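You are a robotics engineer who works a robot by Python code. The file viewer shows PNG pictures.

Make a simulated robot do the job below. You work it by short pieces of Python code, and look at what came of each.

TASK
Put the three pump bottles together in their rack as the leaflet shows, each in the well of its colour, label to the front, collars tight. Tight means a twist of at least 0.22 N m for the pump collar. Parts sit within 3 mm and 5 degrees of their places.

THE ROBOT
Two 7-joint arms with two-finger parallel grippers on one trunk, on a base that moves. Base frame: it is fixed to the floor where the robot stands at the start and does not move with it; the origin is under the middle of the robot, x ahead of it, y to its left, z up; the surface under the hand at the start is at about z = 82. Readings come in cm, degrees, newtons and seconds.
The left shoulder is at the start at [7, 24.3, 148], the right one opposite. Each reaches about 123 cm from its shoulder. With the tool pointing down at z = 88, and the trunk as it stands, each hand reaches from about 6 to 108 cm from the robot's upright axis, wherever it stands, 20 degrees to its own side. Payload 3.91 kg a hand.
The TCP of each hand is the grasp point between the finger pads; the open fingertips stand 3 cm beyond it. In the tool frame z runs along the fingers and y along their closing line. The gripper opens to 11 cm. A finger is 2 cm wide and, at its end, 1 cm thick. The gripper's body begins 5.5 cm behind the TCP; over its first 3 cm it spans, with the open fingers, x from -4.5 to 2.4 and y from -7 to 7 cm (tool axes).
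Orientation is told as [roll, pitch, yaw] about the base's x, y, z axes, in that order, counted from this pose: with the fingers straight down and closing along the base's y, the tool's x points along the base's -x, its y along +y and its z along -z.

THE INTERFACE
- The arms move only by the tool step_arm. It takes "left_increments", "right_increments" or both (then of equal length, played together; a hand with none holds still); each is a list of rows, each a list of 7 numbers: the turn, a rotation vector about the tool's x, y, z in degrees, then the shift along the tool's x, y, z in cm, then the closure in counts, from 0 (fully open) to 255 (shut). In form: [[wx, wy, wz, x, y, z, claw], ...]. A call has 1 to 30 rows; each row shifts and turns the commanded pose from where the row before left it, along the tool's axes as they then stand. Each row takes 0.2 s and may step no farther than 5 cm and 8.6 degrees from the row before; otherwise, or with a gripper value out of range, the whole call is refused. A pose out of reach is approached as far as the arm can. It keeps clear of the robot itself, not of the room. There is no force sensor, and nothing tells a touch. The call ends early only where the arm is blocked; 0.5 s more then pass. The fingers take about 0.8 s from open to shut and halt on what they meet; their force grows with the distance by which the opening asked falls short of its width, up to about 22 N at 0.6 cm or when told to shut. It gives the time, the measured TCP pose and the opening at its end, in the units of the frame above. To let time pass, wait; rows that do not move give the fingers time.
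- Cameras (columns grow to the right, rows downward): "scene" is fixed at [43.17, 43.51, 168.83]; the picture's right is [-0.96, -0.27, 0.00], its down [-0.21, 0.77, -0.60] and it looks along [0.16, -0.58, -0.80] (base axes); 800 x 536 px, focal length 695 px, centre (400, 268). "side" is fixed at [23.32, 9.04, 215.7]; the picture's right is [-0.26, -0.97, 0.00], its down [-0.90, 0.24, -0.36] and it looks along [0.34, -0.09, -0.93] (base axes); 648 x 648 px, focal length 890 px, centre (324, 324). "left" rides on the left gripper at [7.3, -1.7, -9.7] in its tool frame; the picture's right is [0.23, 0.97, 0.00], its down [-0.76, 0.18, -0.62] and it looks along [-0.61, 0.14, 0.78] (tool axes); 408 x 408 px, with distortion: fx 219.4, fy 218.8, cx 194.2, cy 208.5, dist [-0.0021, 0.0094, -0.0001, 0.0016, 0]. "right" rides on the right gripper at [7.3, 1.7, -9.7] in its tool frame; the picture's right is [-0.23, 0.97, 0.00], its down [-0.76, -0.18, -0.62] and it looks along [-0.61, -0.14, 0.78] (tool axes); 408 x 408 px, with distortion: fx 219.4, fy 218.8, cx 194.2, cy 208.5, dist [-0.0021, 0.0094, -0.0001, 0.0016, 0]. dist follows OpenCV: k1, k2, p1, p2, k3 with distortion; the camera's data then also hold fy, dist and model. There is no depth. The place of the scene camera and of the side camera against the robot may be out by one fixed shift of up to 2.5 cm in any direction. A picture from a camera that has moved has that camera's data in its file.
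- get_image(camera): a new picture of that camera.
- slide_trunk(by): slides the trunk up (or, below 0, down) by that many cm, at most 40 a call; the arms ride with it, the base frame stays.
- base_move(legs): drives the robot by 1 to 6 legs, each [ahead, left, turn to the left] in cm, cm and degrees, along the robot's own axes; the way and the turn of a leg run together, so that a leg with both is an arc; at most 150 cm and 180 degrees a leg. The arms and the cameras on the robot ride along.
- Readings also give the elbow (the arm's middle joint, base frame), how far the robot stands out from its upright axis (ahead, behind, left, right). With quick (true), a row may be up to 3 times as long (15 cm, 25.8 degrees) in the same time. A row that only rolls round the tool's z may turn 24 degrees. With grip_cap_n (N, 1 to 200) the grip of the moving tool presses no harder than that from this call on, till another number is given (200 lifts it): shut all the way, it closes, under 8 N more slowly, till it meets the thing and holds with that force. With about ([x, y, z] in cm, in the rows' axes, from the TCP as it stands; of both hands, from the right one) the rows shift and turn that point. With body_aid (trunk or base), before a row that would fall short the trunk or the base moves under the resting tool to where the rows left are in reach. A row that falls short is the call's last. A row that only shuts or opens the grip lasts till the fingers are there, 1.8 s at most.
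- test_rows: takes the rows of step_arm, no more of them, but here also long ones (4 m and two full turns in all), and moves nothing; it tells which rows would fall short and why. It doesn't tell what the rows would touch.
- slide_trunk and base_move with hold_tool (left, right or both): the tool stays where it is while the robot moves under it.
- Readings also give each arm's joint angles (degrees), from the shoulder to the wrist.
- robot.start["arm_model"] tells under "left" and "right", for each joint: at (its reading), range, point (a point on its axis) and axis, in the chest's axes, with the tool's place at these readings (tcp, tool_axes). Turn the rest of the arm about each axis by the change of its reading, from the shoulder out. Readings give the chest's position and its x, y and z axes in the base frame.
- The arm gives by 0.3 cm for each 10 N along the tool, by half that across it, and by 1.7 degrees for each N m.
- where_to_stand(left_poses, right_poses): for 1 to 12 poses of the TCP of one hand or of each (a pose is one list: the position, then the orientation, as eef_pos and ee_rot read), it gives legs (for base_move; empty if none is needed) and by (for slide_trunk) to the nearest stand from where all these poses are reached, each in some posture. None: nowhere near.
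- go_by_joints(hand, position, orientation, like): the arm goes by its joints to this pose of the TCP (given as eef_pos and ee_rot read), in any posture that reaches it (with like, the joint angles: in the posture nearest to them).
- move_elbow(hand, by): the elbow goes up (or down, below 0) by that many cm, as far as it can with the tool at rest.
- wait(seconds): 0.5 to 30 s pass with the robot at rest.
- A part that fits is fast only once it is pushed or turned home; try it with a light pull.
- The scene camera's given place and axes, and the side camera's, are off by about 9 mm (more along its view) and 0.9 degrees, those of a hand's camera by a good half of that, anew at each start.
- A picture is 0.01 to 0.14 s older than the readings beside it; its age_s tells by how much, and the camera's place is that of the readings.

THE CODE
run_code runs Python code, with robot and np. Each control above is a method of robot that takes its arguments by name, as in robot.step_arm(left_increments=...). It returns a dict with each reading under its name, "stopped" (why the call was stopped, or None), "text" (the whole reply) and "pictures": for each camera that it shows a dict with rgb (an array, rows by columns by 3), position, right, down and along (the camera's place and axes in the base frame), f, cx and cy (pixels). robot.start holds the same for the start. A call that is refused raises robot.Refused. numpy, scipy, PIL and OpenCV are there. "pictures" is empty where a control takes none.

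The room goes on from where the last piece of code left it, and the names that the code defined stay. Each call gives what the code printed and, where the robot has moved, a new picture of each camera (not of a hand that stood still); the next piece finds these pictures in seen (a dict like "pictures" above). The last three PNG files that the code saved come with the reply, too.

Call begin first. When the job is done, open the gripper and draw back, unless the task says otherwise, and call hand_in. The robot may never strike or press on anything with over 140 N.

Request:
begin()

```text
The code runs in /workdir/runs/start0.
t: 0.0
left_eef_pos: [89.21, 18.8, 110.42]
left_ee_rot: [-0.1, 0.0, 0.0]
left_finger_gap: 11.0
left_joint angles: [46.9, 21.6, -36.6, 82.8, 42.6, -110.3, 32.4]
left_elbow: [46.37, 42.15, 115.21]
right_eef_pos: [71.24, -49.87, 111.15]
right_ee_rot: [-0.2, -0.1, -0.1]
right_finger_gap: 11.0
right_joint angles: [42.8, -16.5, 49.5, 103.9, -46.1, -115.9, -59.7]
right_elbow: [44.45, -11.14, 110.91]
trunk travel left (down, up): [-92.5, 1.5]
robot x, y, heading: [-0.02, 0.03, 0.1]
stands out: [95.6, 27.0, 51.9, 56.9]
chest position: [1.57, -0.0, 147.98]
chest axes: [[0.9999, 0.0, -0.0104], [0.0, 1.0, -0.0007], [0.0104, 0.0007, 0.9999]]
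at 0 s; pictures: scene, right, left, side
```

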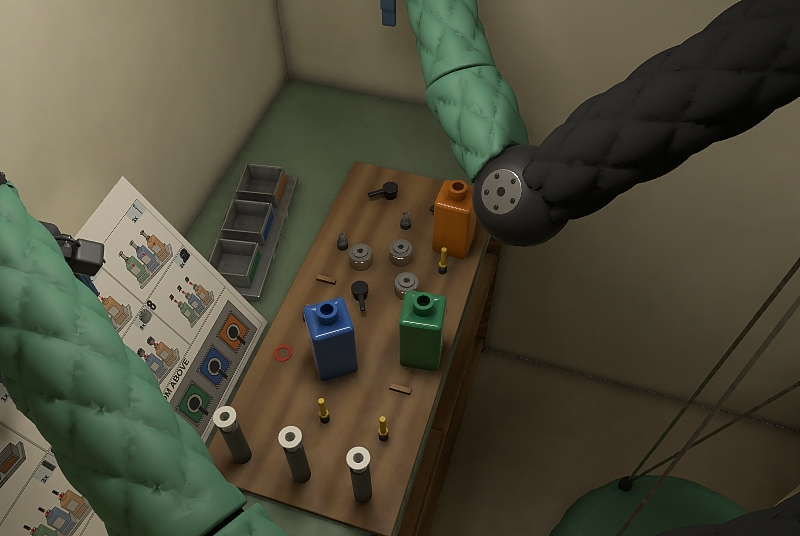

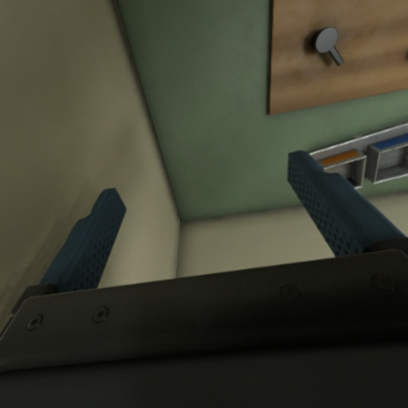

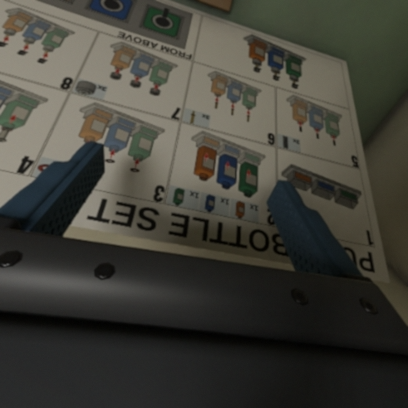

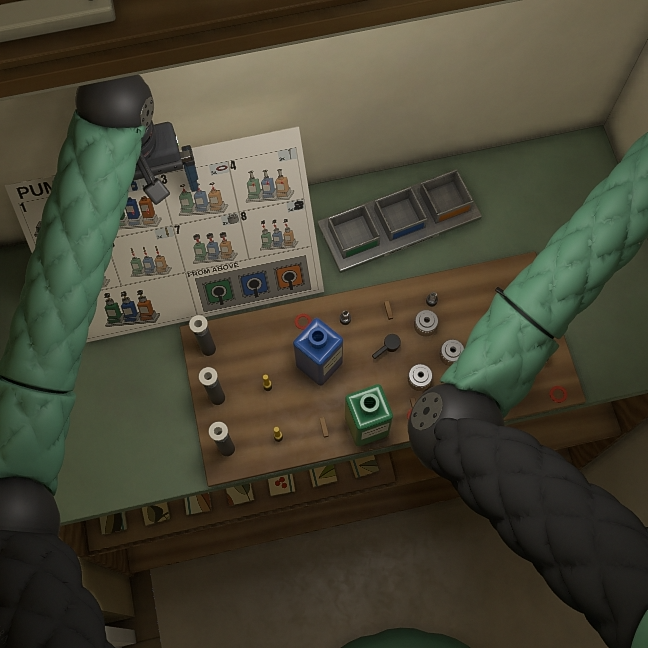

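```python
import numpy as np, cv2, os, time
from PIL import Image
print(robot.start.keys())
for k,v in robot.start.items():
    if k not in('pictures','text'): print(k,v)
for c,p in robot.start['pictures'].items():
    print(c,{k:(v if k!='rgb' else v.shape) for k,v in p.items()})
print(os.listdir('.'))
def zoom(p,box,s,name):
    im=Image.fromarray(p['rgb'] if isinstance(p,dict) else p).crop(box)
    im=im.resize((int(im.width*s),int(im.height*s)),Image.BICUBIC); im.save(name)
P=robot.start['pictures']
zoom(P['side'],(0,110,340,350),4,'a.png')
zoom(P['scene'],(190,140,520,536),3,'b.png')
Image.fromarray(P['left']['rgb'][:290]).rotate(180).resize((408*3,290*3),Image.BICUBIC).save('c.png')
```

```text
dict_keys(['stopped', 'text', 't', 'left_eef_pos', 'left_ee_rot', 'left_finger_gap', 'left_joint angles', 'left_elbow', 'right_eef_pos', 'right_ee_rot', 'right_finger_gap', 'right_joint angles', 'right_elbow', 'trunk travel left (down, up)', 'robot x, y, heading', 'stands out', 'chest position', 'chest axes', 'pictures', 'arm_model'])
stopped None
t 0.0
left_eef_pos [89.21, 18.8, 110.42]
left_ee_rot [-0.1, 0.0, 0.0]
left_finger_gap 11.0
left_joint angles [46.9, 21.6, -36.6, 82.8, 42.6, -110.3, 32.4]
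left_elbow [46.37, 42.15, 115.21]
right_eef_pos [71.24, -49.87, 111.15]
right_ee_rot [-0.2, -0.1, -0.1]
right_finger_gap 11.0
right_joint angles [42.8, -16.5, 49.5, 103.9, -46.1, -115.9, -59.7]
right_elbow [44.45, -11.14, 110.91]
trunk travel left (down, up) [-92.5, 1.5]
robot x, y, heading [-0.02, 0.03, 0.1]
stands out [95.6, 27.0, 51.9, 56.9]
chest position [1.57, -0.0, 147.98]
chest axes [[0.9999, 0.0, -0.0104], [0.0, 1.0, -0.0007], [0.0104, 0.0007, 0.9999]]
arm_model {'left': {'at': [46.9, 21.64, -36.57, 82.84, 42.62, -110.28, 32.45], 'range': [[-66.0, 170.0], [-23.0, 147.0], [-147.0, 147.0], [2.0, 144.0], [-164.0, 164.0], [-115.0, 115.0], [-172.0, 172.0]], 'point': [[5.46, 15.49, 0.15], [5.46, 24.15, 0.15], [16.58, 30.14, -10.03], [45.14, 42.06, -32.15], [59.87, 35.63, -28.89], [86.5, 18.53, -16.61], [86.61, 18.54, -22.11]], 'axis': [[0.0, -1.0, -0.0007], [0.6756, -0.0005, 0.7373], [-0.6853, -0.3692, 0.6277], [-0.1841, -0.7461, -0.6398], [-0.7845, 0.5037, -0.3617], [-0.5364, -0.8439, -0.0118], [-0.0199, -0.0012, 0.9998]], 'slides': [False, False, False, False, False, False, False], 'tcp': [86.87, 18.55, -35.61], 'tool_axes': [[-0.9998, 0.0001, -0.0199], [0.0, 1.0, 0.0012], [0.0199, 0.0012, -0.9998]]}, 'right': {'at': [42.8, -16.51, 49.46, 103.85, -46.11, -115.89, -59.69], 'range': [[-66.0, 170.0], [-23.0, 147.0], [-147.0, 147.0], [2.0, 144.0], [-164.0, 164.0], [-115.0, 115.0], [-172.0, 172.0]], 'point': [[5.46, -15.69, 0.12], [5.46, -24.35, 0.12], [16.15, -19.73, -11.18], [43.39, -11.67, -36.47], [53.42, -23.68, -31.58], [68.52, -50.01, -16.39], [68.64, -50.02, -21.89]], 'axis': [[0.0, -1.0, -0.0007], [-0.7266, 0.0005, -0.687], [0.6587, 0.2846, -0.6965], [-0.4253, -0.6227, -0.6567], [0.4449, -0.7758, 0.4475], [-0.8629, -0.5051, -0.0178], [0.0215, -0.0016, -0.9998]],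 'slides': [False, False, False, False, False, False, False], 'tcp': [68.93, -50.05, -35.38], 'tool_axes': [[-0.9998, -0.0004, -0.0215], [-0.0003, 1.0, -0.0016], [0.0215, -0.0016, -0.9998]]}}
scene {'position': array([ 43.17,  43.51, 168.83]), 'right': array([-0.9632, -0.2689,  0.    ]), 'down': array([-0.2142,  0.7672, -0.6046]), 'along': array([ 0.1626, -0.5824, -0.7965]), 'f': 695.4, 'cx': 400.0, 'cy': 268.0, 'age_s': 0.042, 'rgb': (536, 800, 3)}
right {'position': array([ 63.98, -48.05, 121.07]), 'right': array([ 2.275e-01,  9.738e-01, -6.000e-04]), 'down': array([ 0.7615, -0.1775,  0.6234]), 'along': array([ 0.6069, -0.1423, -0.7819]), 'f': 219.4, 'cx': 194.2, 'cy': 208.5, 'fy': 218.8, 'dist': array([-0.0021,  0.0094, -0.0001,  0.0016,  0.    ]), 'model': 'radial', 'age_s': 0.035, 'rgb': (408, 408, 3)}
left {'position': array([ 81.83,  16.96, 120.23]), 'right': array([-2.281e-01,  9.737e-01, -9.000e-04]), 'down': array([0.7616, 0.1791, 0.6228]), 'along': array([ 0.6066,  0.1414, -0.7823]), 'f': 219.4, 'cx': 194.2, 'cy': 208.5, 'fy': 218.8, 'dist': array([-0.0021,  0.0094, -0.0001,  0.0016,  0.    ]), 'model': 'radial', 'age_s': 0.019, 'rgb': (408, 408, 3)}
side {'position': array([ 23.32,   9.04, 215.7 ]), 'right': array([-0.2566, -0.9665,  0.    ]), 'down': array([-0.9035,  0.2399, -0.3553]), 'along': array([ 0.3434, -0.0912, -0.9348]), 'f': 890.2, 'cx': 324.0, 'cy': 324.0, 'age_s': 0.045, 'rgb': (648, 648, 3)}
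['now.json', '.link', '.new', '.mark', '.shown', 'printed.txt', 'pics']
at 0 s; pictures: a.png, b.png, c.png
```

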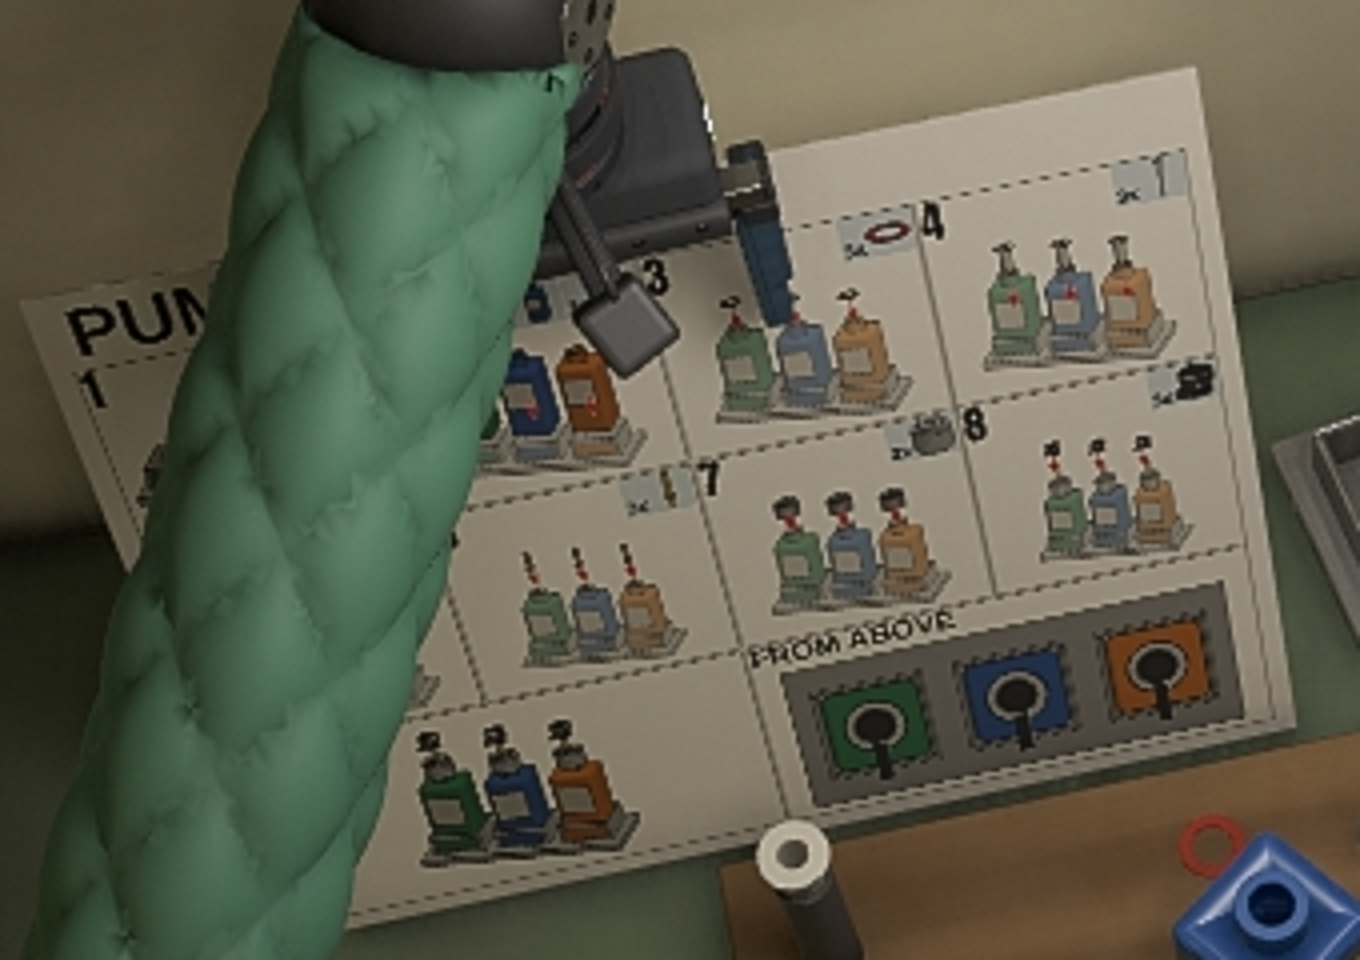

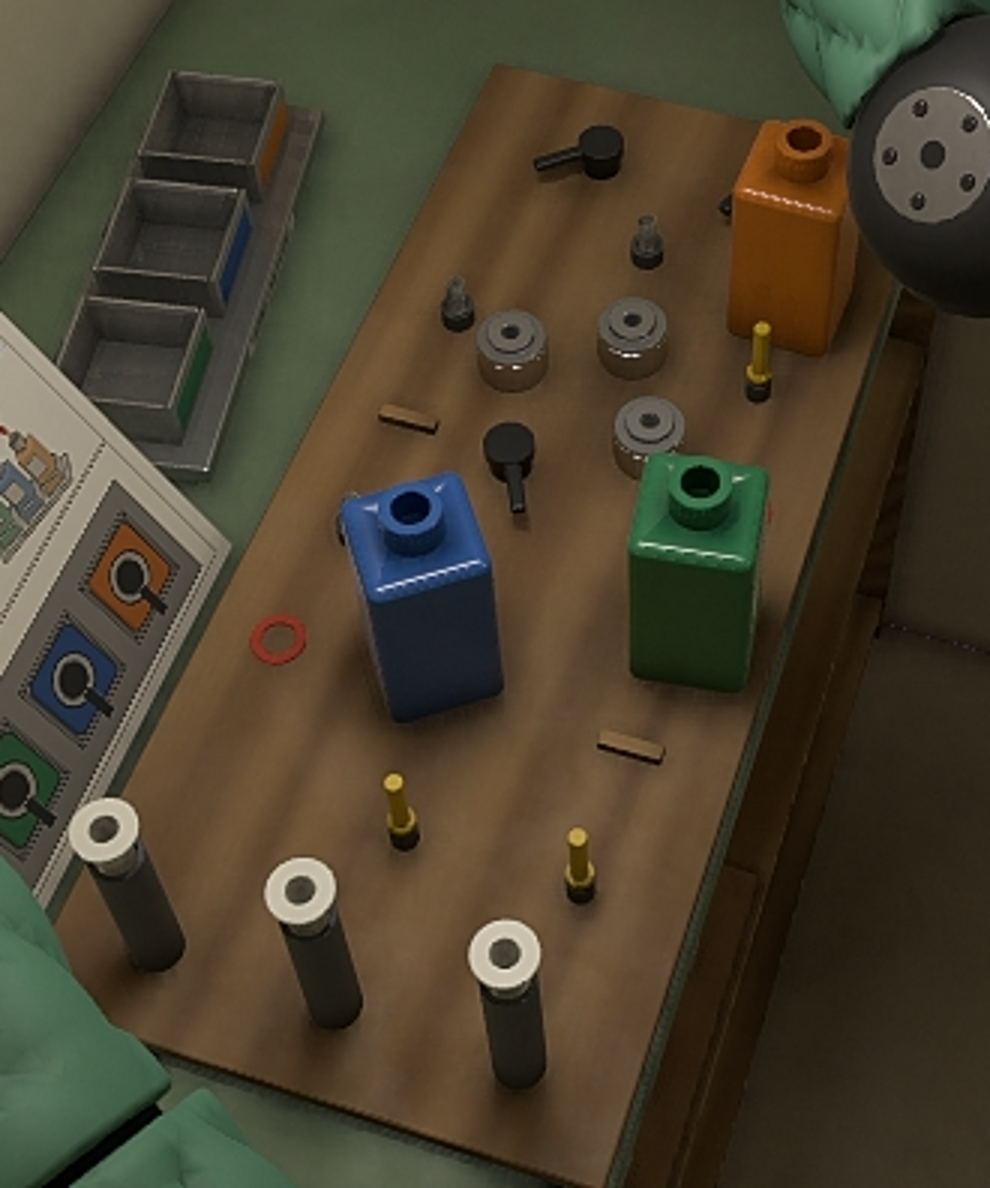

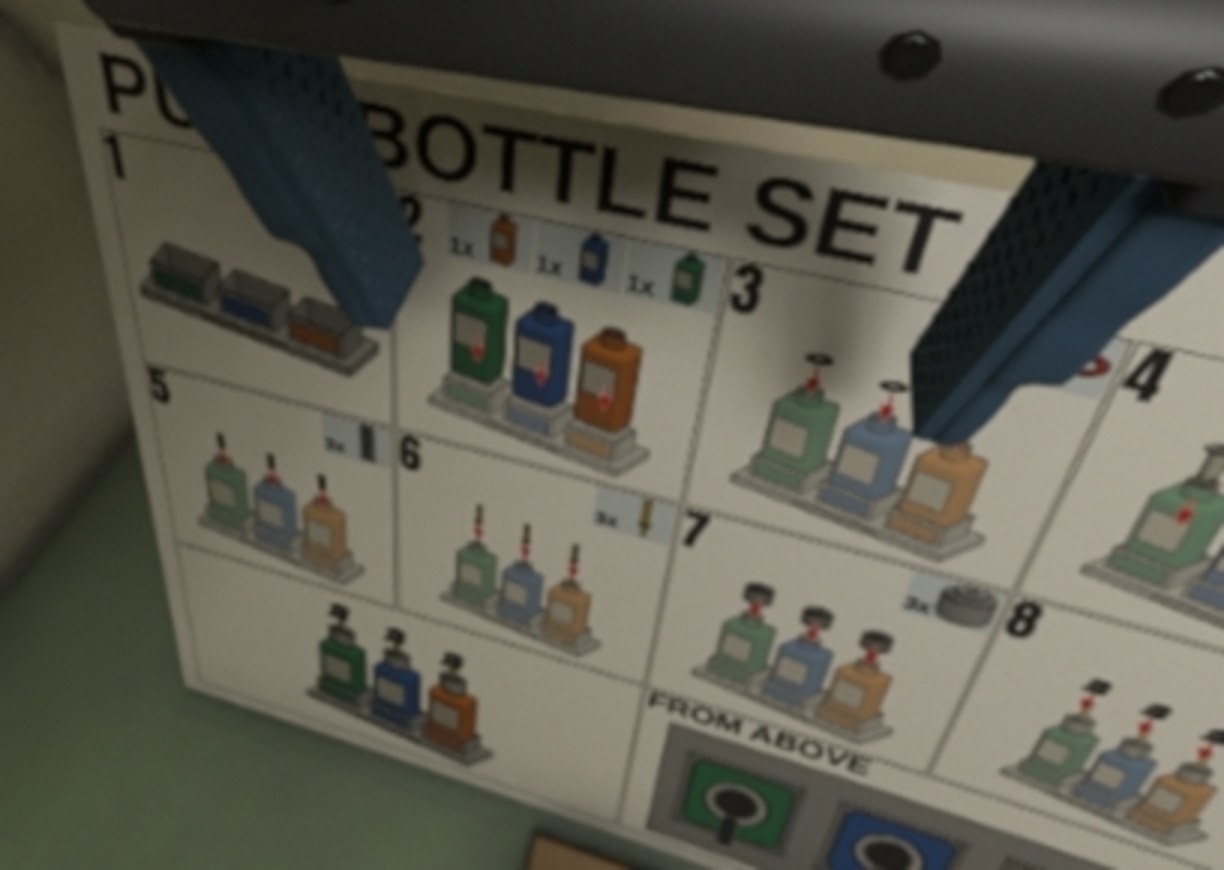

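```python
lib = r'''
import numpy as np, cv2, time
from PIL import Image, ImageDraw
from scipy.spatial.transform import Rotation as Rot
from scipy.optimize import least_squares
np.set_printoptions(precision=2,suppress=True,linewidth=160)
R0=np.diag([-1.,1.,-1.])
def rpy2R(rpy): return Rot.from_euler('xyz',rpy,degrees=True).as_matrix()@R0
def R2rpy(R): return Rot.from_matrix(R@R0.T).as_euler('xyz',degrees=True)
def camK(p):
    return np.array([[p['f'],0,p['cx']],[0,p.get('fy',p['f']),p['cy']],[0,0,1.]]), np.array(p.get('dist',np.zeros(5)),float)
def camR(p): return np.array([p['right'],p['down'],p['along']],float)
def ray(p,uv):
    K,d=camK(p)
    n=cv2.undistortPoints(np.array(uv,float).reshape(-1,1,2),K,d).reshape(-1,2)
    v=np.c_[n,np.ones(len(n))]@camR(p)
    v/=np.linalg.norm(v,axis=1)[:,None]
    return v if np.ndim(uv)>1 else v[0]
def hit(p,uv,z):
    v=ray(p,uv); o=np.array(p['position'],float)
    return o+v*((z-o[2])/v[...,2])[...,None] if v.ndim>1 else o+v*(z-o[2])/v[2]
def proj(p,X):
    K,d=camK(p); X=np.array(X,float)
    c=(X.reshape(-1,3)-np.array(p['position']))@camR(p).T
    uv,_=cv2.projectPoints(c,np.zeros(3),np.zeros(3),K,d)
    uv=uv.reshape(-1,2)
    return uv if X.ndim>1 else uv[0]
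def tri(obs):
    A=np.zeros((3,3));b=np.zeros(3)
    for p,uv in obs:
        v=ray(p,uv);M=np.eye(3)-np.outer(v,v);A+=M;b+=M@np.array(p['position'])
    X=np.linalg.solve(A,b)
    return X,[float(np.round(np.linalg.norm(proj(p,X)-uv),1)) for p,uv in obs]
def zoom(p,box,s,name=None,gain=1.0,grid=0):
    a=p['rgb'] if isinstance(p,dict) else p
    if gain!=1: a=(255*(a/255.)**(1/gain)).astype(np.uint8)
    box=[int(round(b)) for b in box]
    im=Image.fromarray(a).crop(box)
    im=im.resize((int(im.width*s),int(im.height*s)),Image.BICUBIC)
    if grid:
        d=ImageDraw.Draw(im)
        for u in range((box[0]//grid+1)*grid,box[2],grid):
            x=(u-box[0]+.5)*s; d.line([x,0,x,8],fill=(255,255,0)); d.text((x+2,8),str(u),fill=(255,255,0))
        for v in range((box[1]//grid+1)*grid,box[3],grid):
            y=(v-box[1]+.5)*s; d.line([0,y,8,y],fill=(255,255,0)); d.text((10,y-5),str(v),fill=(255,255,0))
    if name: im.save(name)
    return im
'''
open('lib1.py','w').write(lib); exec(lib)
sc,sd=P['scene'],P['side']
for n,a,b in [('blue neck',(327,309),(318,336)),('green neck',(423,300),(370,403)),('tube1',(225,416),(198,324)),('tube2',(290,437),(208,376)),('tube3',(358,458),(218,431)),('gasket',(283,353),(303,322)),('collar1',(360,251),(427,320)),('collar2',(401,246),(452,349)),('collar3',(406,280),(420,374)),('head',(359,289),(392,341)),('pist1',(321,400),(266,377)),('pist2',(382,419),(278,429)),('rackcorner',(259,299),(340,269)),('rackcorner2',(297,177),(481,215)),('boardc',(357,162),(536,253))]:
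    print(n,*tri([(sc,a),(sd,b)]))
print(hit(sd,(310,183),82),hit(sd,(604,126),82), hit(sc,(288,80),82))
print(tri([(sd,(604,126)),(sc,(288,80)),(P['right'],(180,222))]))
print('leaflet',tri([(sd,(299,127)),(sc,(123,177))]),tri([(sd,(324,292)),(sc,(267,322))]))
```

```text
blue neck [65.55 -1.33 95.66] [2.3, 2.0]
green neck [54.09 -5.77 95.89] [1.8, 1.6]
tube1 [72.55 14.99 93.86] [2.1, 1.7]
tube2 [64.4  15.3  93.71] [2.5, 2.0]
tube3 [56.08 15.67 93.97] [2.6, 2.0]
gasket [73.28 -0.8  82.01] [2.3, 2.0]
collar1 [ 67.5  -19.51  84.87] [2.3, 2.2]
collar2 [ 61.58 -21.63  85.63] [2.8, 2.8]
collar3 [ 59.11 -15.71  85.41] [2.5, 2.4]
head [ 65.83 -13.37  83.76] [2.8, 2.7]
pist1 [64.08  7.21 87.58] [2.2, 1.9]
pist2 [55.9   7.41 87.16] [2.6, 2.2]
rackcorner [80.79 -9.08 81.35] [3.7, 3.4]
rackcorner2 [ 84.12 -34.58  81.91] [3.0, 3.0]
boardc [ 75.24 -41.25  81.59] [2.7, 2.9]
[97.97 -8.31 82.  ] [ 95.76 -61.04  82.  ] [ 94.69 -58.88  82.  ]
(array([ 95.28, -59.36,  83.02]), [6.4, 6.8, 5.0])
leaflet (array([ 92.63,  -5.81, 107.44]), [1.9, 2.3]) (array([77.77, -5.49, 81.3 ]), [1.9, 2.2])
at 0 s; pictures: none, as the robot has not moved
```

```python
lib = r'''
S={'last':robot.start,'claw':{'left':0,'right':0},'cmd':{}}
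def meas(h,r=None):
    r=r or S['last']; return np.array(r[h+'_eef_pos'],float), rpy2R(r[h+'_ee_rot'])
def sync(h): S['cmd'][h]=meas(h)
sync('left');sync('right')
def rep(h,r=None):
    r=r or S['last']; p,R=meas(h,r); cp,cR=S['cmd'][h]
    e=Rot.from_matrix(R@cR.T).as_rotvec(degrees=True)
    print(f"t={r['t']} {h} pos {p} rot {np.array(r[h+'_ee_rot'])} gap {r[h+'_finger_gap']} | err {p-cp} {e} | j {np.round(r[h+'_joint angles']).astype(int).tolist()}"+(f" STOPPED {r['stopped']}" if r['stopped'] else ''))
def mkrows(p0,Ra,p1,Rb,claw,v=3.0,w=7.0,n=None):
    rv=Rot.from_matrix(Ra.T@Rb).as_rotvec(degrees=True)
    n=n or int(max(1,np.ceil(np.linalg.norm(p1-p0)/v-1e-6),np.ceil(np.linalg.norm(rv)/w-1e-6)))
    rows=[];R=Ra.copy();dR=Rot.from_rotvec(rv/n,degrees=True).as_matrix()
    for i in range(n):
        rows.append([*(rv/n),*(R.T@((p1-p0)/n)),claw]); R=R@dR
    return [[float(x) for x in r[:6]]+[int(r[6])] for r in rows]
def send(h,rows,**kw):
    for i in range(0,len(rows),30):
        r=robot.step_arm(**{h+'_increments':rows[i:i+30]},**kw); S['last']=r
        if r['stopped']: print('STOP',r['stopped']); print(r['text']); sync(h); return r
    return r
def move(h,pos=None,rpy=None,d=None,claw=None,v=3.0,w=7.0,R=None,q=False,n=None,**kw):
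    p0,Ra=S['cmd'][h]
    p1=p0.copy() if pos is None else np.array([p0[i] if pos[i] is None else pos[i] for i in range(3)],float)
    if d is not None: p1=p1+np.array(d,float)
    Rb=R if R is not None else (Ra if rpy is None else rpy2R(rpy))
    if claw is not None: S['claw'][h]=claw
    rows=mkrows(p0,Ra,p1,Rb,S['claw'][h],v,w,n)
    S['cmd'][h]=(p1,Rb)
    r=send(h,rows,**kw)
    if not q: rep(h)
    if r['stopped']: raise RuntimeError('stopped: '+str(r['stopped']))
    return r
def test(h,wps):
    p0,Ra=S['cmd'][h]; rows=[]
    for pos,rpy in wps:
        p1=np.array(pos,float);Rb=rpy2R(rpy)
        rows+=mkrows(p0,Ra,p1,Rb,S['claw'][h],n=1); p0,Ra=p1,Rb
    r=robot.test_rows(**{h+'_increments':rows}); print(r['text']); return r
def img(c):
    r=robot.get_image(camera=c); p=r['pictures'][c]; return p
def gap2c(g): return int(round(255*(1-g/11.0)))
def grip(h,claw,q=False,**kw):
    S['claw'][h]=claw
    r=send(h,[[0,0,0,0,0,0,int(claw)]],**kw)
    if not q: rep(h)
    return r
'''
open('lib2.py','w').write(lib); exec(lib)
move('left',d=[-8,0,3])
test('left',[([72,20,112],[0,-40,0])])
r=move('left',[72,20,112],[0,-40,0])
print(r['text'], r['pictures'].keys())
p=img('left')
Image.fromarray(p['rgb'][:290]).rotate(180).resize((408*3,290*3),Image.BICUBIC).save('c.png')
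```

```text
STOP stopped in row 3 (left hand): the arm was blocked; the commanded pose is now the measured one
t: 0.9
left_eef_pos: [85.96, 17.09, 112.01]
left_ee_rot: [-0.8, -0.4, -0.7]
left_finger_gap: 11.0
left_joint angles: [46.5, 24.8, -39.1, 88.9, 47.5, -110.2, 36.9]
left_elbow: [45.34, 44.83, 115.93]
right_eef_pos: [71.29, -50.2, 110.96]
right_ee_rot: [-0.1, -0.1, -0.2]
right_finger_gap: 11.0
right_joint angles: [42.7, -16.9, 49.1, 103.9, -46.5, -115.7, -59.3]
right_elbow: [44.37, -11.18, 111.11]
left joints allow a turn about the tool's z of: [220.0, -140.0]
trunk travel left (down, up): [-92.5, 1.5]
robot x, y, heading: [-0.01, 0.04, 0.0]
stands out: [92.4, 27.0, 54.0, 57.1]
chest position: [1.51, -0.82, 148.15]
chest axes: [[1.0, -0.0014, -0.0098], [0.0015, 1.0, 0.0058], [0.0098, -0.0058, 0.9999]]
stopped in row 3 (left hand): the arm was blocked; the commanded pose is now the measured one
t=0.9 left pos [ 85.96  17.09 112.01] rot [-0.8 -0.4 -0.7] gap 11.0 | err [0. 0. 0.] [0. 0. 0.] | j [46, 25, -39, 89, 48, -110, 37] STOPPED stopped in row 3 (left hand): the arm was blocked; the commanded pose is now the measured one
Traceback (most recent call last):
  File "code3", line 52, in <module>
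    move('left',d=[-8,0,3])
    ~~~~^^^^^^^^^^^^^^^^^^^
RuntimeError: stopped: stopped in row 3 (left hand): the arm was blocked; the commanded pose is now the measured one
at 1 s; pictures: scene, right, left, side
```

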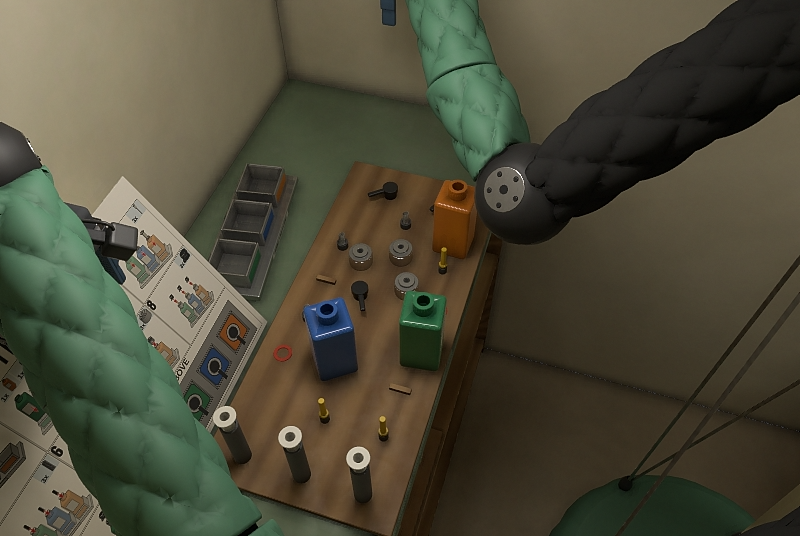

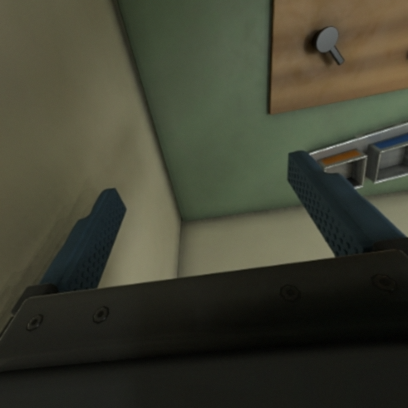

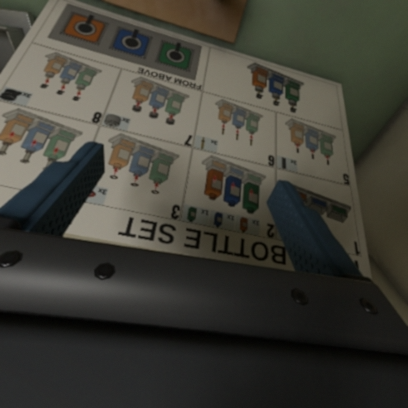

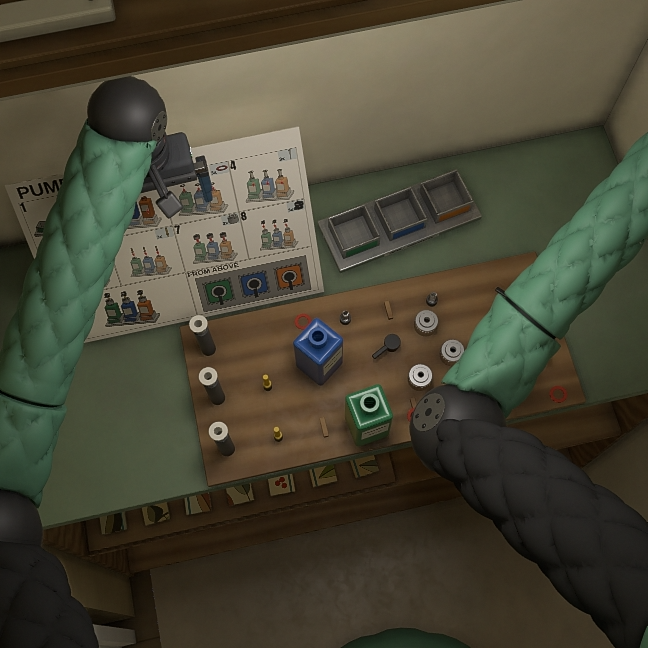

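```python
r=move('left',[88.5,15.5,110.8],[0,0,0],v=1.5)
print(r['text'])
```

```text
STOP stopped in row 2 (left hand): the arm was blocked; the commanded pose is now the measured one
t: 1.8
left_eef_pos: [87.01, 17.49, 110.63]
left_ee_rot: [-0.4, 0.4, -0.3]
left_finger_gap: 11.0
left_joint angles: [47.5, 24.1, -40.5, 86.0, 47.3, -109.3, 36.5]
left_elbow: [45.83, 44.27, 116.1]
right_eef_pos: [71.38, -49.56, 110.95]
right_ee_rot: [-0.1, -0.1, 0.0]
right_finger_gap: 11.0
right_joint angles: [42.7, -16.7, 49.3, 103.7, -46.2, -115.7, -59.4]
right_elbow: [44.44, -10.97, 111.05]
left joints allow a turn about the tool's z of: [220.0, -140.0]
trunk travel left (down, up): [-92.5, 1.5]
robot x, y, heading: [-0.04, 0.07, 0.2]
stands out: [93.7, 27.0, 53.9, 56.8]
chest position: [1.5, -0.12, 148.05]
chest axes: [[1.0, 0.0017, -0.0095], [-0.0017, 1.0, 0.001], [0.0095, -0.001, 1.0]]
stopped in row 2 (left hand): the arm was blocked; the commanded pose is now the measured one
t=1.8 left pos [ 87.01  17.49 110.63] rot [-0.4  0.4 -0.3] gap 11.0 | err [0. 0. 0.] [0. 0. 0.] | j [48, 24, -40, 86, 47, -109, 36] STOPPED stopped in row 2 (left hand): the arm was blocked; the commanded pose is now the measured one
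Traceback (most recent call last):
  File "code4", line 2, in <module>
    r=move('left',[88.5,15.5,110.8],[0,0,0],v=1.5)
RuntimeError: stopped: stopped in row 2 (left hand): the arm was blocked; the commanded pose is now the measured one
at 2 s; pictures: scene, right, left, side
```

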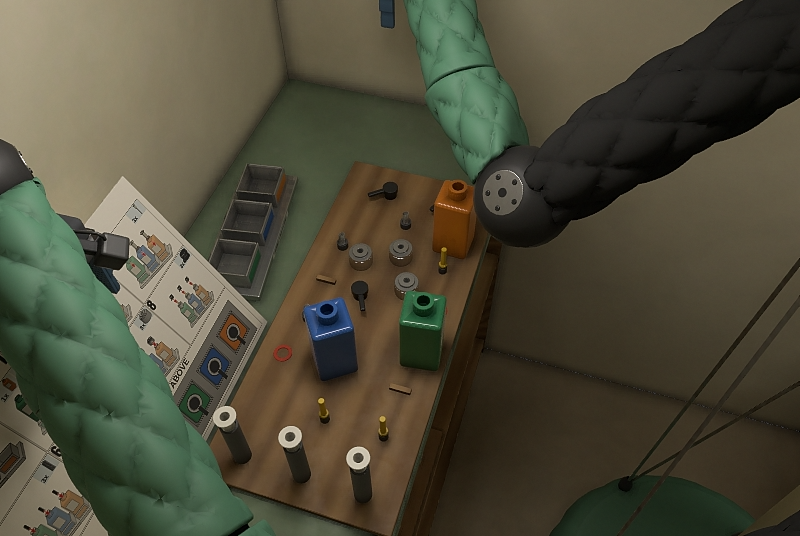

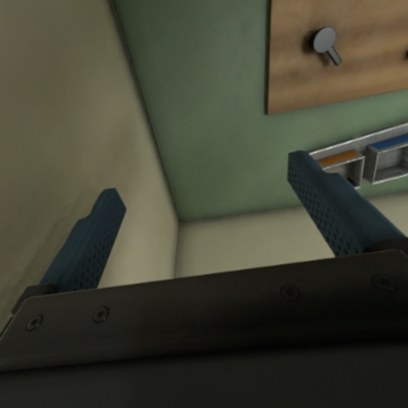

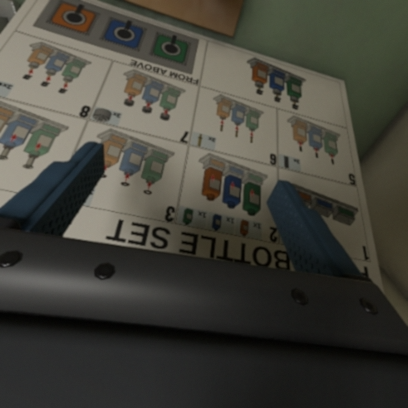

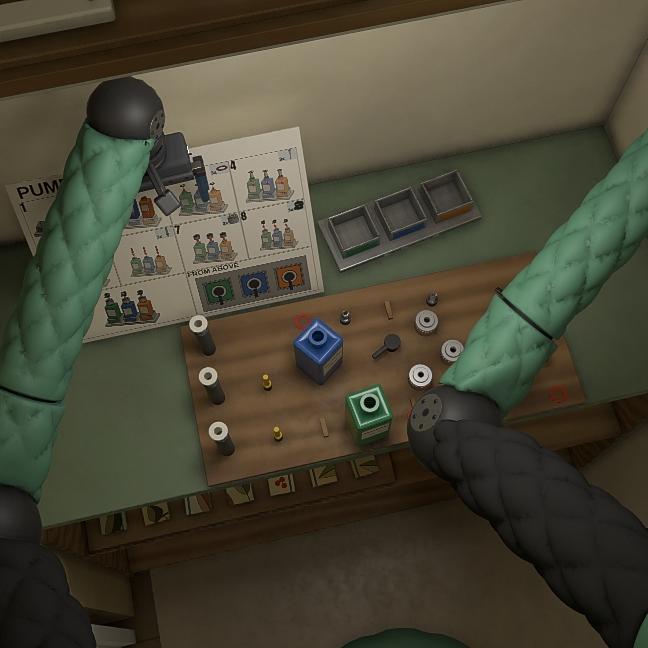

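```python
r=robot.move_elbow(hand='left',by=-5); S['last']=r; print(r['text']); sync('left')
r=test('left',[([87,8,110.6],[0,0,0])])
print({k:v for k,v in r.items() if k!='text'})
```

```text
t: 2.8
left_eef_pos: [87.0, 17.51, 110.59]
left_ee_rot: [-0.5, 0.4, -0.3]
left_finger_gap: 11.0
left_joint angles: [41.9, 16.3, -27.7, 86.1, 34.2, -115.9, 28.3]
left_elbow: [44.29, 37.92, 111.21]
right_eef_pos: [71.32, -49.57, 111.0]
right_ee_rot: [-0.2, -0.1, 0.0]
right_finger_gap: 11.0
right_joint angles: [42.8, -16.7, 49.3, 103.9, -46.2, -115.8, -59.5]
right_elbow: [44.41, -11.15, 111.25]
trunk travel left (down, up): [-92.5, 1.5]
robot x, y, heading: [-0.04, 0.05, 0.2]
stands out: [93.8, 27.0, 46.9, 56.7]
chest position: [1.47, -0.08, 147.89]
chest axes: [[0.9999, 0.0015, -0.01], [-0.0015, 1.0, 0.0004], [0.01, -0.0003, 0.9999]]
every row is in reach
{'stopped': None, 'every row is in reach': '', 'pictures': {}}
at 3 s; pictures: scene, side
```

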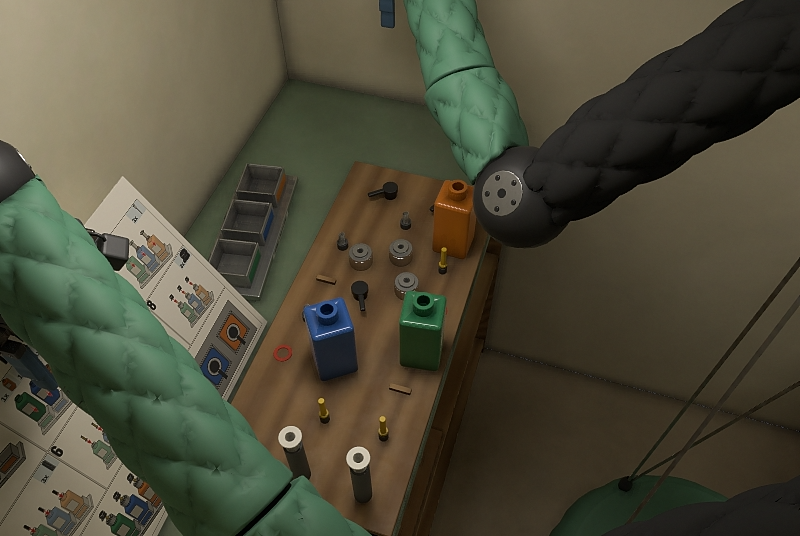

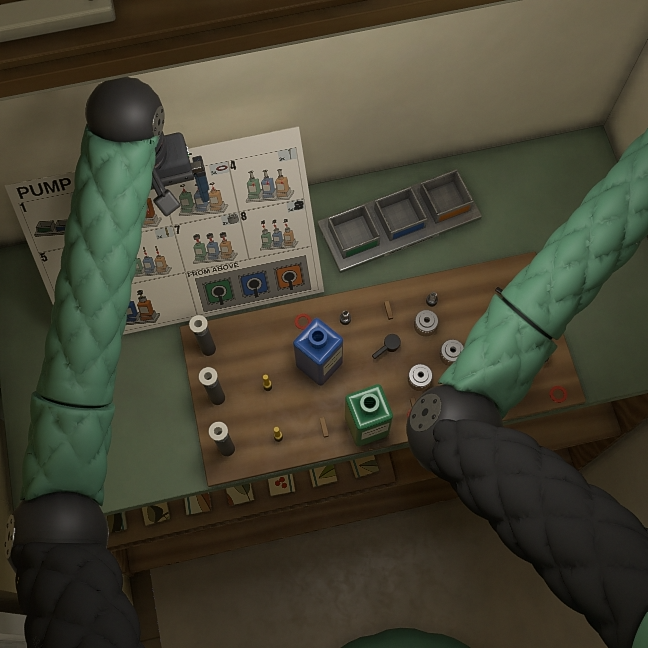

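```python
lib = r'''
AM=robot.start['arm_model']
def chestT(r=None):
    r=r or S['last']; return np.array(r['chest position']), np.array(r['chest axes']).T
def fk(h,q,ch=None):
    m=AM[h]; R=np.eye(3); t=np.zeros(3); pts=[]; axs=[]
    for i in range(7):
        a=np.array(m['axis'][i]);a=a/np.linalg.norm(a);p=np.array(m['point'][i])
        pts.append(R@p+t); axs.append(R@a)
        Ri=Rot.from_rotvec(a*np.radians(q[i]-m['at'][i])).as_matrix()
        t=R@(p-Ri@p)+t; R=R@Ri
    tcp=R@np.array(m['tcp'])+t; Rt=R@np.array(m['tool_axes']).T
    cp,cR=ch or chestT()
    return cR@tcp+cp, cR@Rt, np.array(pts)@cR.T+cp, np.array(axs)@cR.T
def jac(h,q,ch=None):
    p,R,pts,ax=fk(h,q,ch)
    return np.vstack([np.cross(ax,p-pts).T/30,ax.T]),p,R,pts
def ik(h,pos,R,q0,ch=None,it=30):
    q=np.array(q0,float)
    for _ in range(it):
        J,p,Rc,pts=jac(h,q,ch)
        e=np.r_[(pos-p)/30,Rot.from_matrix(R@Rc.T).as_rotvec()]
        if np.linalg.norm(e)<1e-4: break
        dq=np.degrees(J.T@np.linalg.solve(J@J.T+1e-4*np.eye(6),e)); q+=dq*min(1,15/np.abs(dq).max())
    return q,np.linalg.norm(e)
def swivel(h,pos,rpy,q0,ch=None,step=6,n=25):
    R=rpy2R(rpy);pos=np.array(pos,float);q,e=ik(h,pos,R,q0,ch,100);rg=np.array(AM[h]['range']);out=[]
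    for sg in(-1,1):
        qq=q.copy();prev=None;L=[]
        for k in range(n):
            J,p,Rc,pts=jac(h,qq,ch);nv=np.linalg.svd(J)[2][-1]
            if prev is None: nv=nv*np.sign(nv[2])*sg
            elif nv@prev<0: nv=-nv
            prev=nv
            if k or sg>0: L.append((qq.copy(),pts[3].copy(),min((qq-rg[:,0]).min(),(rg[:,1]-qq).min())))
            qq,e=ik(h,pos,R,qq+nv*step,ch)
        out+=L[::-1] if sg<0 else L
    return out
'''
open('lib3.py','w').write(lib); exec(lib)
for h in('left','right'):
    p,R,pts,ax=fk(h,S['last'][h+'_joint angles']); print(p,R2rpy(R),pts[3],S['last'][h+'_eef_pos'],S['last'][h+'_elbow'])
q0=[30,20,-10,80,10,-100,0]
for pos in [(87,-22,103),(87,-22,112),(55,-6,108),(55,-6,84),(65,-20,105),(56,15,95),(56,15,108),(55,-40,84),(55,-40,103)]:
    print(pos)
    for q,e,m in swivel('right',pos,[0,0,0],q0,step=14,n=9):
        if m>-2: print('   ',np.round(q).astype(int),e,round(m))
```

```text
[ 85.92  17.4  111.65] [-0.67 -0.19 -0.29] [ 44.33  37.69 111.23] [87.0, 17.51, 110.59] [44.29, 37.92, 111.21]
[ 70.22 -49.78 111.87] [-0.17 -0.71  0.09] [ 44.48 -11.49 111.02] [71.32, -49.57, 111.0] [44.41, -11.15, 111.25]
(87, -22, 103)
    [ 65  36 -78  81  71 -83  43] [ 48.72 -53.43 129.15] 32
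    [ 59  35 -69  81  65 -88  41] [ 47.4  -52.43 125.16] 27
    [ 53  33 -59  81  59 -93  39] [ 46.09 -50.81 121.27] 22
    [ 48  30 -50  81  52 -98  36] [ 44.82 -48.55 117.56] 17
    [  44   26  -41   81   45 -102   32] [ 43.62 -45.67 114.13] 13
    [  40   21  -33   81   37 -106   27] [ 42.54 -42.23 111.13] 9
    [  38   17  -25   81   29 -109   22] [ 41.62 -38.33 108.65] 6
    [  36   12  -18   81   21 -112   16] [ 40.88 -34.09 106.78] 3
    [  34    6  -11   81   12 -113   10] [ 40.35 -29.62 105.56] 2
    [  34    1   -4   81    3 -114    4] [ 40.03 -25.04 105.  ] 1
    [  34   -4    3   81   -6 -114   -2] [ 39.92 -20.43 105.09] 1
    [  34  -10   10   81  -15 -113   -9] [ 40.03 -15.85 105.85] 2
    [  35  -15   17   81  -23 -111  -15] [ 40.35 -11.42 107.27] 4
    [  38  -20   24   81  -32 -108  -20] [ 40.89  -7.22 109.33] 3
    [  40  -25   32   81  -40 -105  -25] [ 41.63  -3.39 111.97] -2
(87, -22, 112)
    [ 68  38 -75  85  73 -90  45] [ 49.07 -54.63 132.05] 25
    [ 62  36 -65  85  67 -95  43] [ 48.15 -53.4  127.89] 20
    [  57   33  -56   85   61 -100   40] [ 47.24 -51.53 123.83] 15
    [  52   30  -47   85   54 -105   37] [ 46.35 -49.03 119.98] 10
    [  47   26  -38   85   47 -110   33] [ 45.51 -45.92 116.47] 5
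    [  44   21  -30   85   39 -114   29] [ 44.76 -42.29 113.44] 1
    [  41  -20   22   85  -33 -117  -21] [ 43.28  -7.39 111.49] -2
    [  44  -25   29   85  -41 -113  -26] [ 43.71  -3.41 114.09] -2
(55, -6, 108)
    [  47   36  -69  124   58 -103   78] [ 41.54 -53.31 117.81] 12
    [  40   33  -60  124   54 -109   74] [ 38.68 -51.22 113.09] 6
    [  33   29  -53  124   49 -114   69] [ 35.67 -48.37 108.69] 1
(55, -6, 84)
    [ 42  35 -83 106  46 -81  73] [ 38.26 -52.01 113.33] 34
    [ 34  33 -74 106  42 -86  68] [ 34.42 -51.13 109.59] 29
    [ 27  31 -65 106  38 -90  63] [ 30.49 -49.52 106.05] 25
    [ 21  28 -57 106  33 -94  58] [ 26.49 -47.13 102.76] 21
    [ 15  24 -49 106  27 -97  51] [ 22.54 -43.95  99.84] 18
    [  10   19  -41  106   21 -100   45] [ 18.73 -40.02  97.38] 15
    [   6   14  -34  106   15 -103   38] [ 15.21 -35.41  95.51] 12
    [   2    8  -28  106    8 -104   30] [ 12.09 -30.23  94.3 ] 11
    [  -1    2  -22  106    1 -105   22] [  9.47 -24.62  93.8 ] 10
    [  -3   -5  -16  106   -6 -105   15] [  7.43 -18.7   94.05] 10
    [  -5  -12  -10  106  -13 -103    7] [  6.03 -12.6   95.05] 11
    [  -6  -19   -5  106  -20 -101   -1] [ 5.34 -6.47 96.83] 4
(65, -20, 105)
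    [ 49  47 -66 114  62 -93  60] [ 37.44 -61.76 123.13] 22
    [ 42  45 -57 114  58 -98  57] [ 35.52 -60.09 118.78] 17
    [  35   41  -48  114   54 -104   54] [ 33.53 -57.71 114.4 ] 11
    [  29   36  -40  114   49 -109   49] [ 31.53 -54.53 110.16] 6
    [  25   31  -33  114   43 -114   44] [ 29.62 -50.61 106.24] 1
(56, 15, 95)
    [ 51  15 -86 102  52 -92  85] [ 48.73 -34.5  114.89] 23
    [ 44  14 -78 102  47 -97  80] [ 44.92 -33.66 110.36] 18
    [  38   12  -70  102   40 -102   75] [ 40.86 -32.08 106.34] 13
    [  32    9  -63  102   34 -106   69] [ 36.65 -29.8  102.91] 9
    [  26    6  -57  102   26 -110   63] [ 32.43 -26.91 100.16] 5
    [  21    2  -50  102   19 -113   56] [ 28.27 -23.51  98.11] 2
    [  16   -2  -45  102   11 -114   48] [ 24.29 -19.68  96.8 ] 1
    [  12   -7  -39  102    2 -115   41] [ 20.52 -15.5   96.23] 0
    [   8  -12  -34  102   -6 -115   33] [ 17.04 -11.02  96.4 ] 0
    [   4  -18  -29  102  -14 -114   26] [13.88 -6.29 97.34] 1
    [   1  -24  -25  102  -23 -111   18] [11.12 -1.36 99.07] -1
(56, 15, 108)
    [  55   14  -78  109   58 -103   88] [ 50.97 -33.92 117.76] 12
    [  48   12  -70  109   52 -109   83] [ 47.54 -32.25 112.86] 6
    [  41    9  -64  109   45 -115   78] [ 43.84 -29.92 108.6 ] 0
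(55, -40, 84)
    [ 27  62 -65 107  54 -68  46] [ 21.27 -70.69 123.59] 37
    [ 19  60 -55 107  52 -72  43] [ 18.91 -69.77 120.75] 37
    [ 12  57 -45 107  49 -76  40] [ 16.4  -68.31 117.56] 37
    [  6  53 -35 107  46 -80  36] [ 13.77 -66.14 114.01] 35
    [  1  47 -26 107  42 -85  31] [ 11.18 -63.07 110.17] 30
    [ -2  41 -18 107  38 -90  25] [  8.84 -59.05 106.28] 25
    [ -5  34 -11 107  32 -94  19] [  7.   -54.15 102.62] 21
    [ -6  27  -4 107  26 -98  12] [  5.83 -48.59  99.44] 17
    [  -6   20    2  107   20 -101    4] [  5.39 -42.6   96.9 ] 14
    [  -5   12    7  107   13 -103   -3] [  5.71 -36.41  95.1 ] 12
    [  -4    5   13  107    6 -105  -11] [  6.74 -30.2   94.05] 10
    [  -2   -2   19  107   -1 -105  -19] [  8.44 -24.12  93.76] 10
    [   0   -8   25  107   -8 -104  -27] [ 10.75 -18.31  94.22] 11
    [   4  -14   31  107  -15 -103  -34] [ 13.6  -12.91  95.39] 9
    [   8  -20   38  107  -21 -101  -42] [16.9  -8.05 97.24] 3
(55, -40, 103)
    [ 26  69 -49 122  63 -83  47] [ 18.93 -73.9  129.32] 22
    [ 18  66 -39 122  61 -88  45] [ 17.44 -72.83 125.92] 22
    [ 12  62 -29 122  58 -92  42] [ 15.79 -71.09 121.82] 22
    [  7  56 -21 122  55 -98  38] [ 14.1  -68.41 117.08] 17
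    [   3   49  -14  122   50 -104   34] [ 12.61 -64.68 112.08] 11
    [   1   42   -7  122   45 -110   28] [ 11.55 -60.03 107.33] 5
    [   0   34   -2  122   39 -115   21] [ 11.03 -54.74 103.19] 0
at 3 s; pictures: none, as the robot has not moved
```

```python
lib = r'''
def rep(h,r=None):
    r=r or S['last']; p,R=meas(h,r); cp,cR=S['cmd'][h]
    e=Rot.from_matrix(R@cR.T).as_rotvec(degrees=True)
    print(f"t={r['t']} {h} pos {p} rot {np.array(r[h+'_ee_rot'])} gap {r[h+'_finger_gap']} | err {p-cp} {np.round(e,1)} | j {np.round(r[h+'_joint angles']).astype(int).tolist()} elb {np.round(r[h+'_elbow']).astype(int).tolist()}"+(f" STOPPED {r['stopped']}" if r['stopped'] else ''))
def gmove(h,pos=None,rpy=None,d=None,sl=6,sa=15,q=False,R=None,**kw):
    "guarded: in pieces, watching the elbow"
    p0,Ra=S['cmd'][h]
    p1=p0.copy() if pos is None else np.array([p0[i] if pos[i] is None else pos[i] for i in range(3)],float)
    if d is not None: p1=p1+np.array(d,float)
    Rb=R if R is not None else (Ra if rpy is None else rpy2R(rpy))
    rv=Rot.from_matrix(Ra.T@Rb).as_rotvec(degrees=True)
    n=int(max(1,np.ceil(np.linalg.norm(p1-p0)/sl),np.ceil(np.linalg.norm(rv)/sa)))
    for i in range(1,n+1):
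        e0=S['last'][h+'_elbow'][1]
        r=move(h,p0+(p1-p0)*i/n,R=Ra@Rot.from_rotvec(rv*i/n,degrees=True).as_matrix(),q=(q or i<n),**kw)
        e1=r[h+'_elbow'][1]; en=e1+(e1-e0)*(i<n)
        if (en>42 and e1>e0) or (en<-47.5 and e1<e0):
            rep(h); raise RuntimeError('elbow near the wall')
    return r
def hv(p,name,s=3,gain=1.3):
    a=p['rgb'][:300]; a=(255*(a/255.)**(1/gain)).astype(np.uint8)
    Image.fromarray(a).rotate(180).resize((408*s,300*s),Image.BICUBIC).save(name)
'''
open('lib4.py','w').write(lib); exec(lib)
move('left',[86,15,110.6],[0,-8,0],w=8.5)
move('left',[85,13,110.6],[0,-16,0],w=8.5)
gmove('left',[78,12,109],[0,-45,0])
p=img('left'); hv(p,'c.png')
```

```text
t=4.1 left pos [ 85.87  15.06 110.82] rot [ 0.  -8.  -0.1] gap 11.0 | err [-0.13  0.06  0.22] [ 0.  -0.  -0.1] | j [41, 18, -32, 92, 33, -110, 33] elb [43, 39, 111]
t=4.9 left pos [ 85.01  13.17 110.64] rot [ -0.2 -15.7   0. ] gap 11.0 | err [0.01 0.17 0.04] [-0.2  0.3 -0.1] | j [38, 19, -33, 97, 28, -104, 35] elb [42, 40, 109]
t=6.1 left pos [ 81.42  12.55 109.89] rot [  0.  -30.2   0. ] gap 11.0 | err [-0.08  0.05  0.09] [0.  0.3 0. ] | j [32, 22, -35, 107, 19, -94, 38] elb [37, 42, 107]
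Traceback (most recent call last):
  File "code7", line 29, in <module>
    gmove('left',[78,12,109],[0,-45,0])
    ~~~~~^^^^^^^^^^^^^^^^^^^^^^^^^^^^^^
RuntimeError: elbow near the wall
at 6 s; pictures: scene, left, side
```

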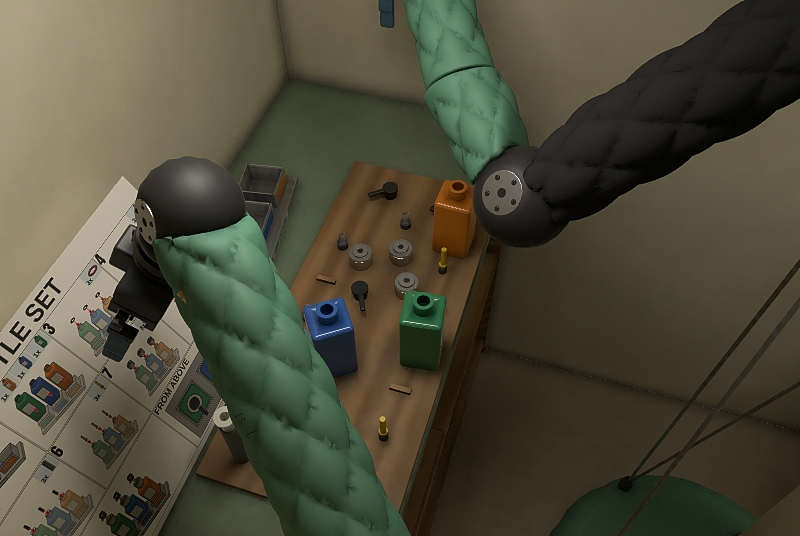

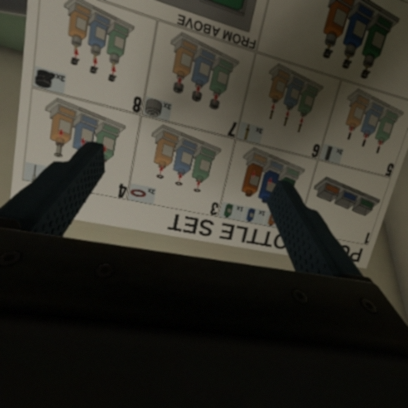

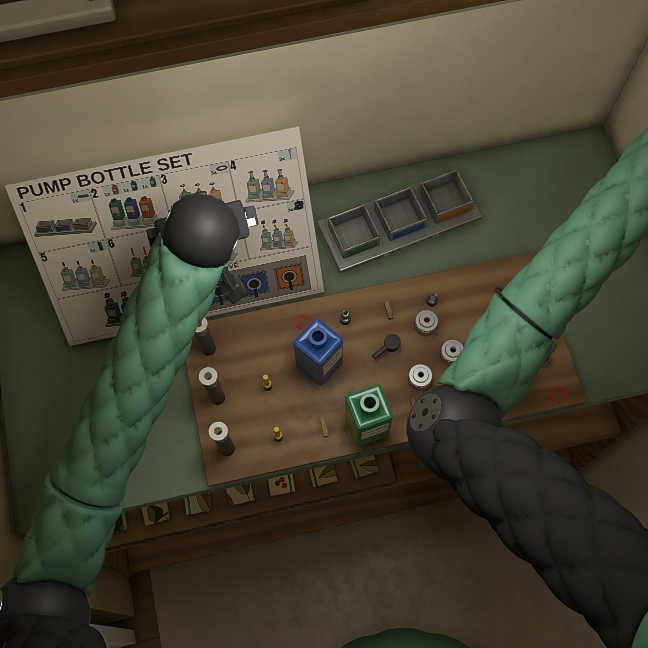

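```python
def elbow(h,by):
    r=robot.move_elbow(hand=h,by=by); S['last']=r; rep(h); return r
elbow('left',-4.5)
move('left',[83,9,104],[0,-25,0])
p=img('left'); hv(p,'c.png',gain=1.6)
move('left',[84,22,104],[0,-25,0])
p=img('left'); hv(p,'b.png',gain=1.6)
```

```text
t=7.3 left pos [ 81.37  12.56 109.89] rot [  0.2 -30.5   0. ] gap 11.0 | err [-0.13  0.06  0.09] [0.2 0.  0.1] | j [26, 13, -25, 107, 10, -97, 28] elb [34, 35, 102]
t=8.4 left pos [ 82.76   9.   104.14] rot [  0.  -24.9   0.1] gap 11.0 | err [-0.24  0.    0.14] [-0.   0.1  0.1] | j [27, 10, -27, 99, 10, -96, 28] elb [34, 32, 102]
t=10.1 left pos [ 83.97  22.16 104.33] rot [ -0.1 -25.1   0.1] gap 11.0 | err [-0.03  0.16  0.33] [-0.1 -0.1  0.1] | j [25, 18, -20, 100, 17, -94, 22] elb [32, 40, 103]
at 10 s; pictures: scene, left, side, c.png, b.png
```

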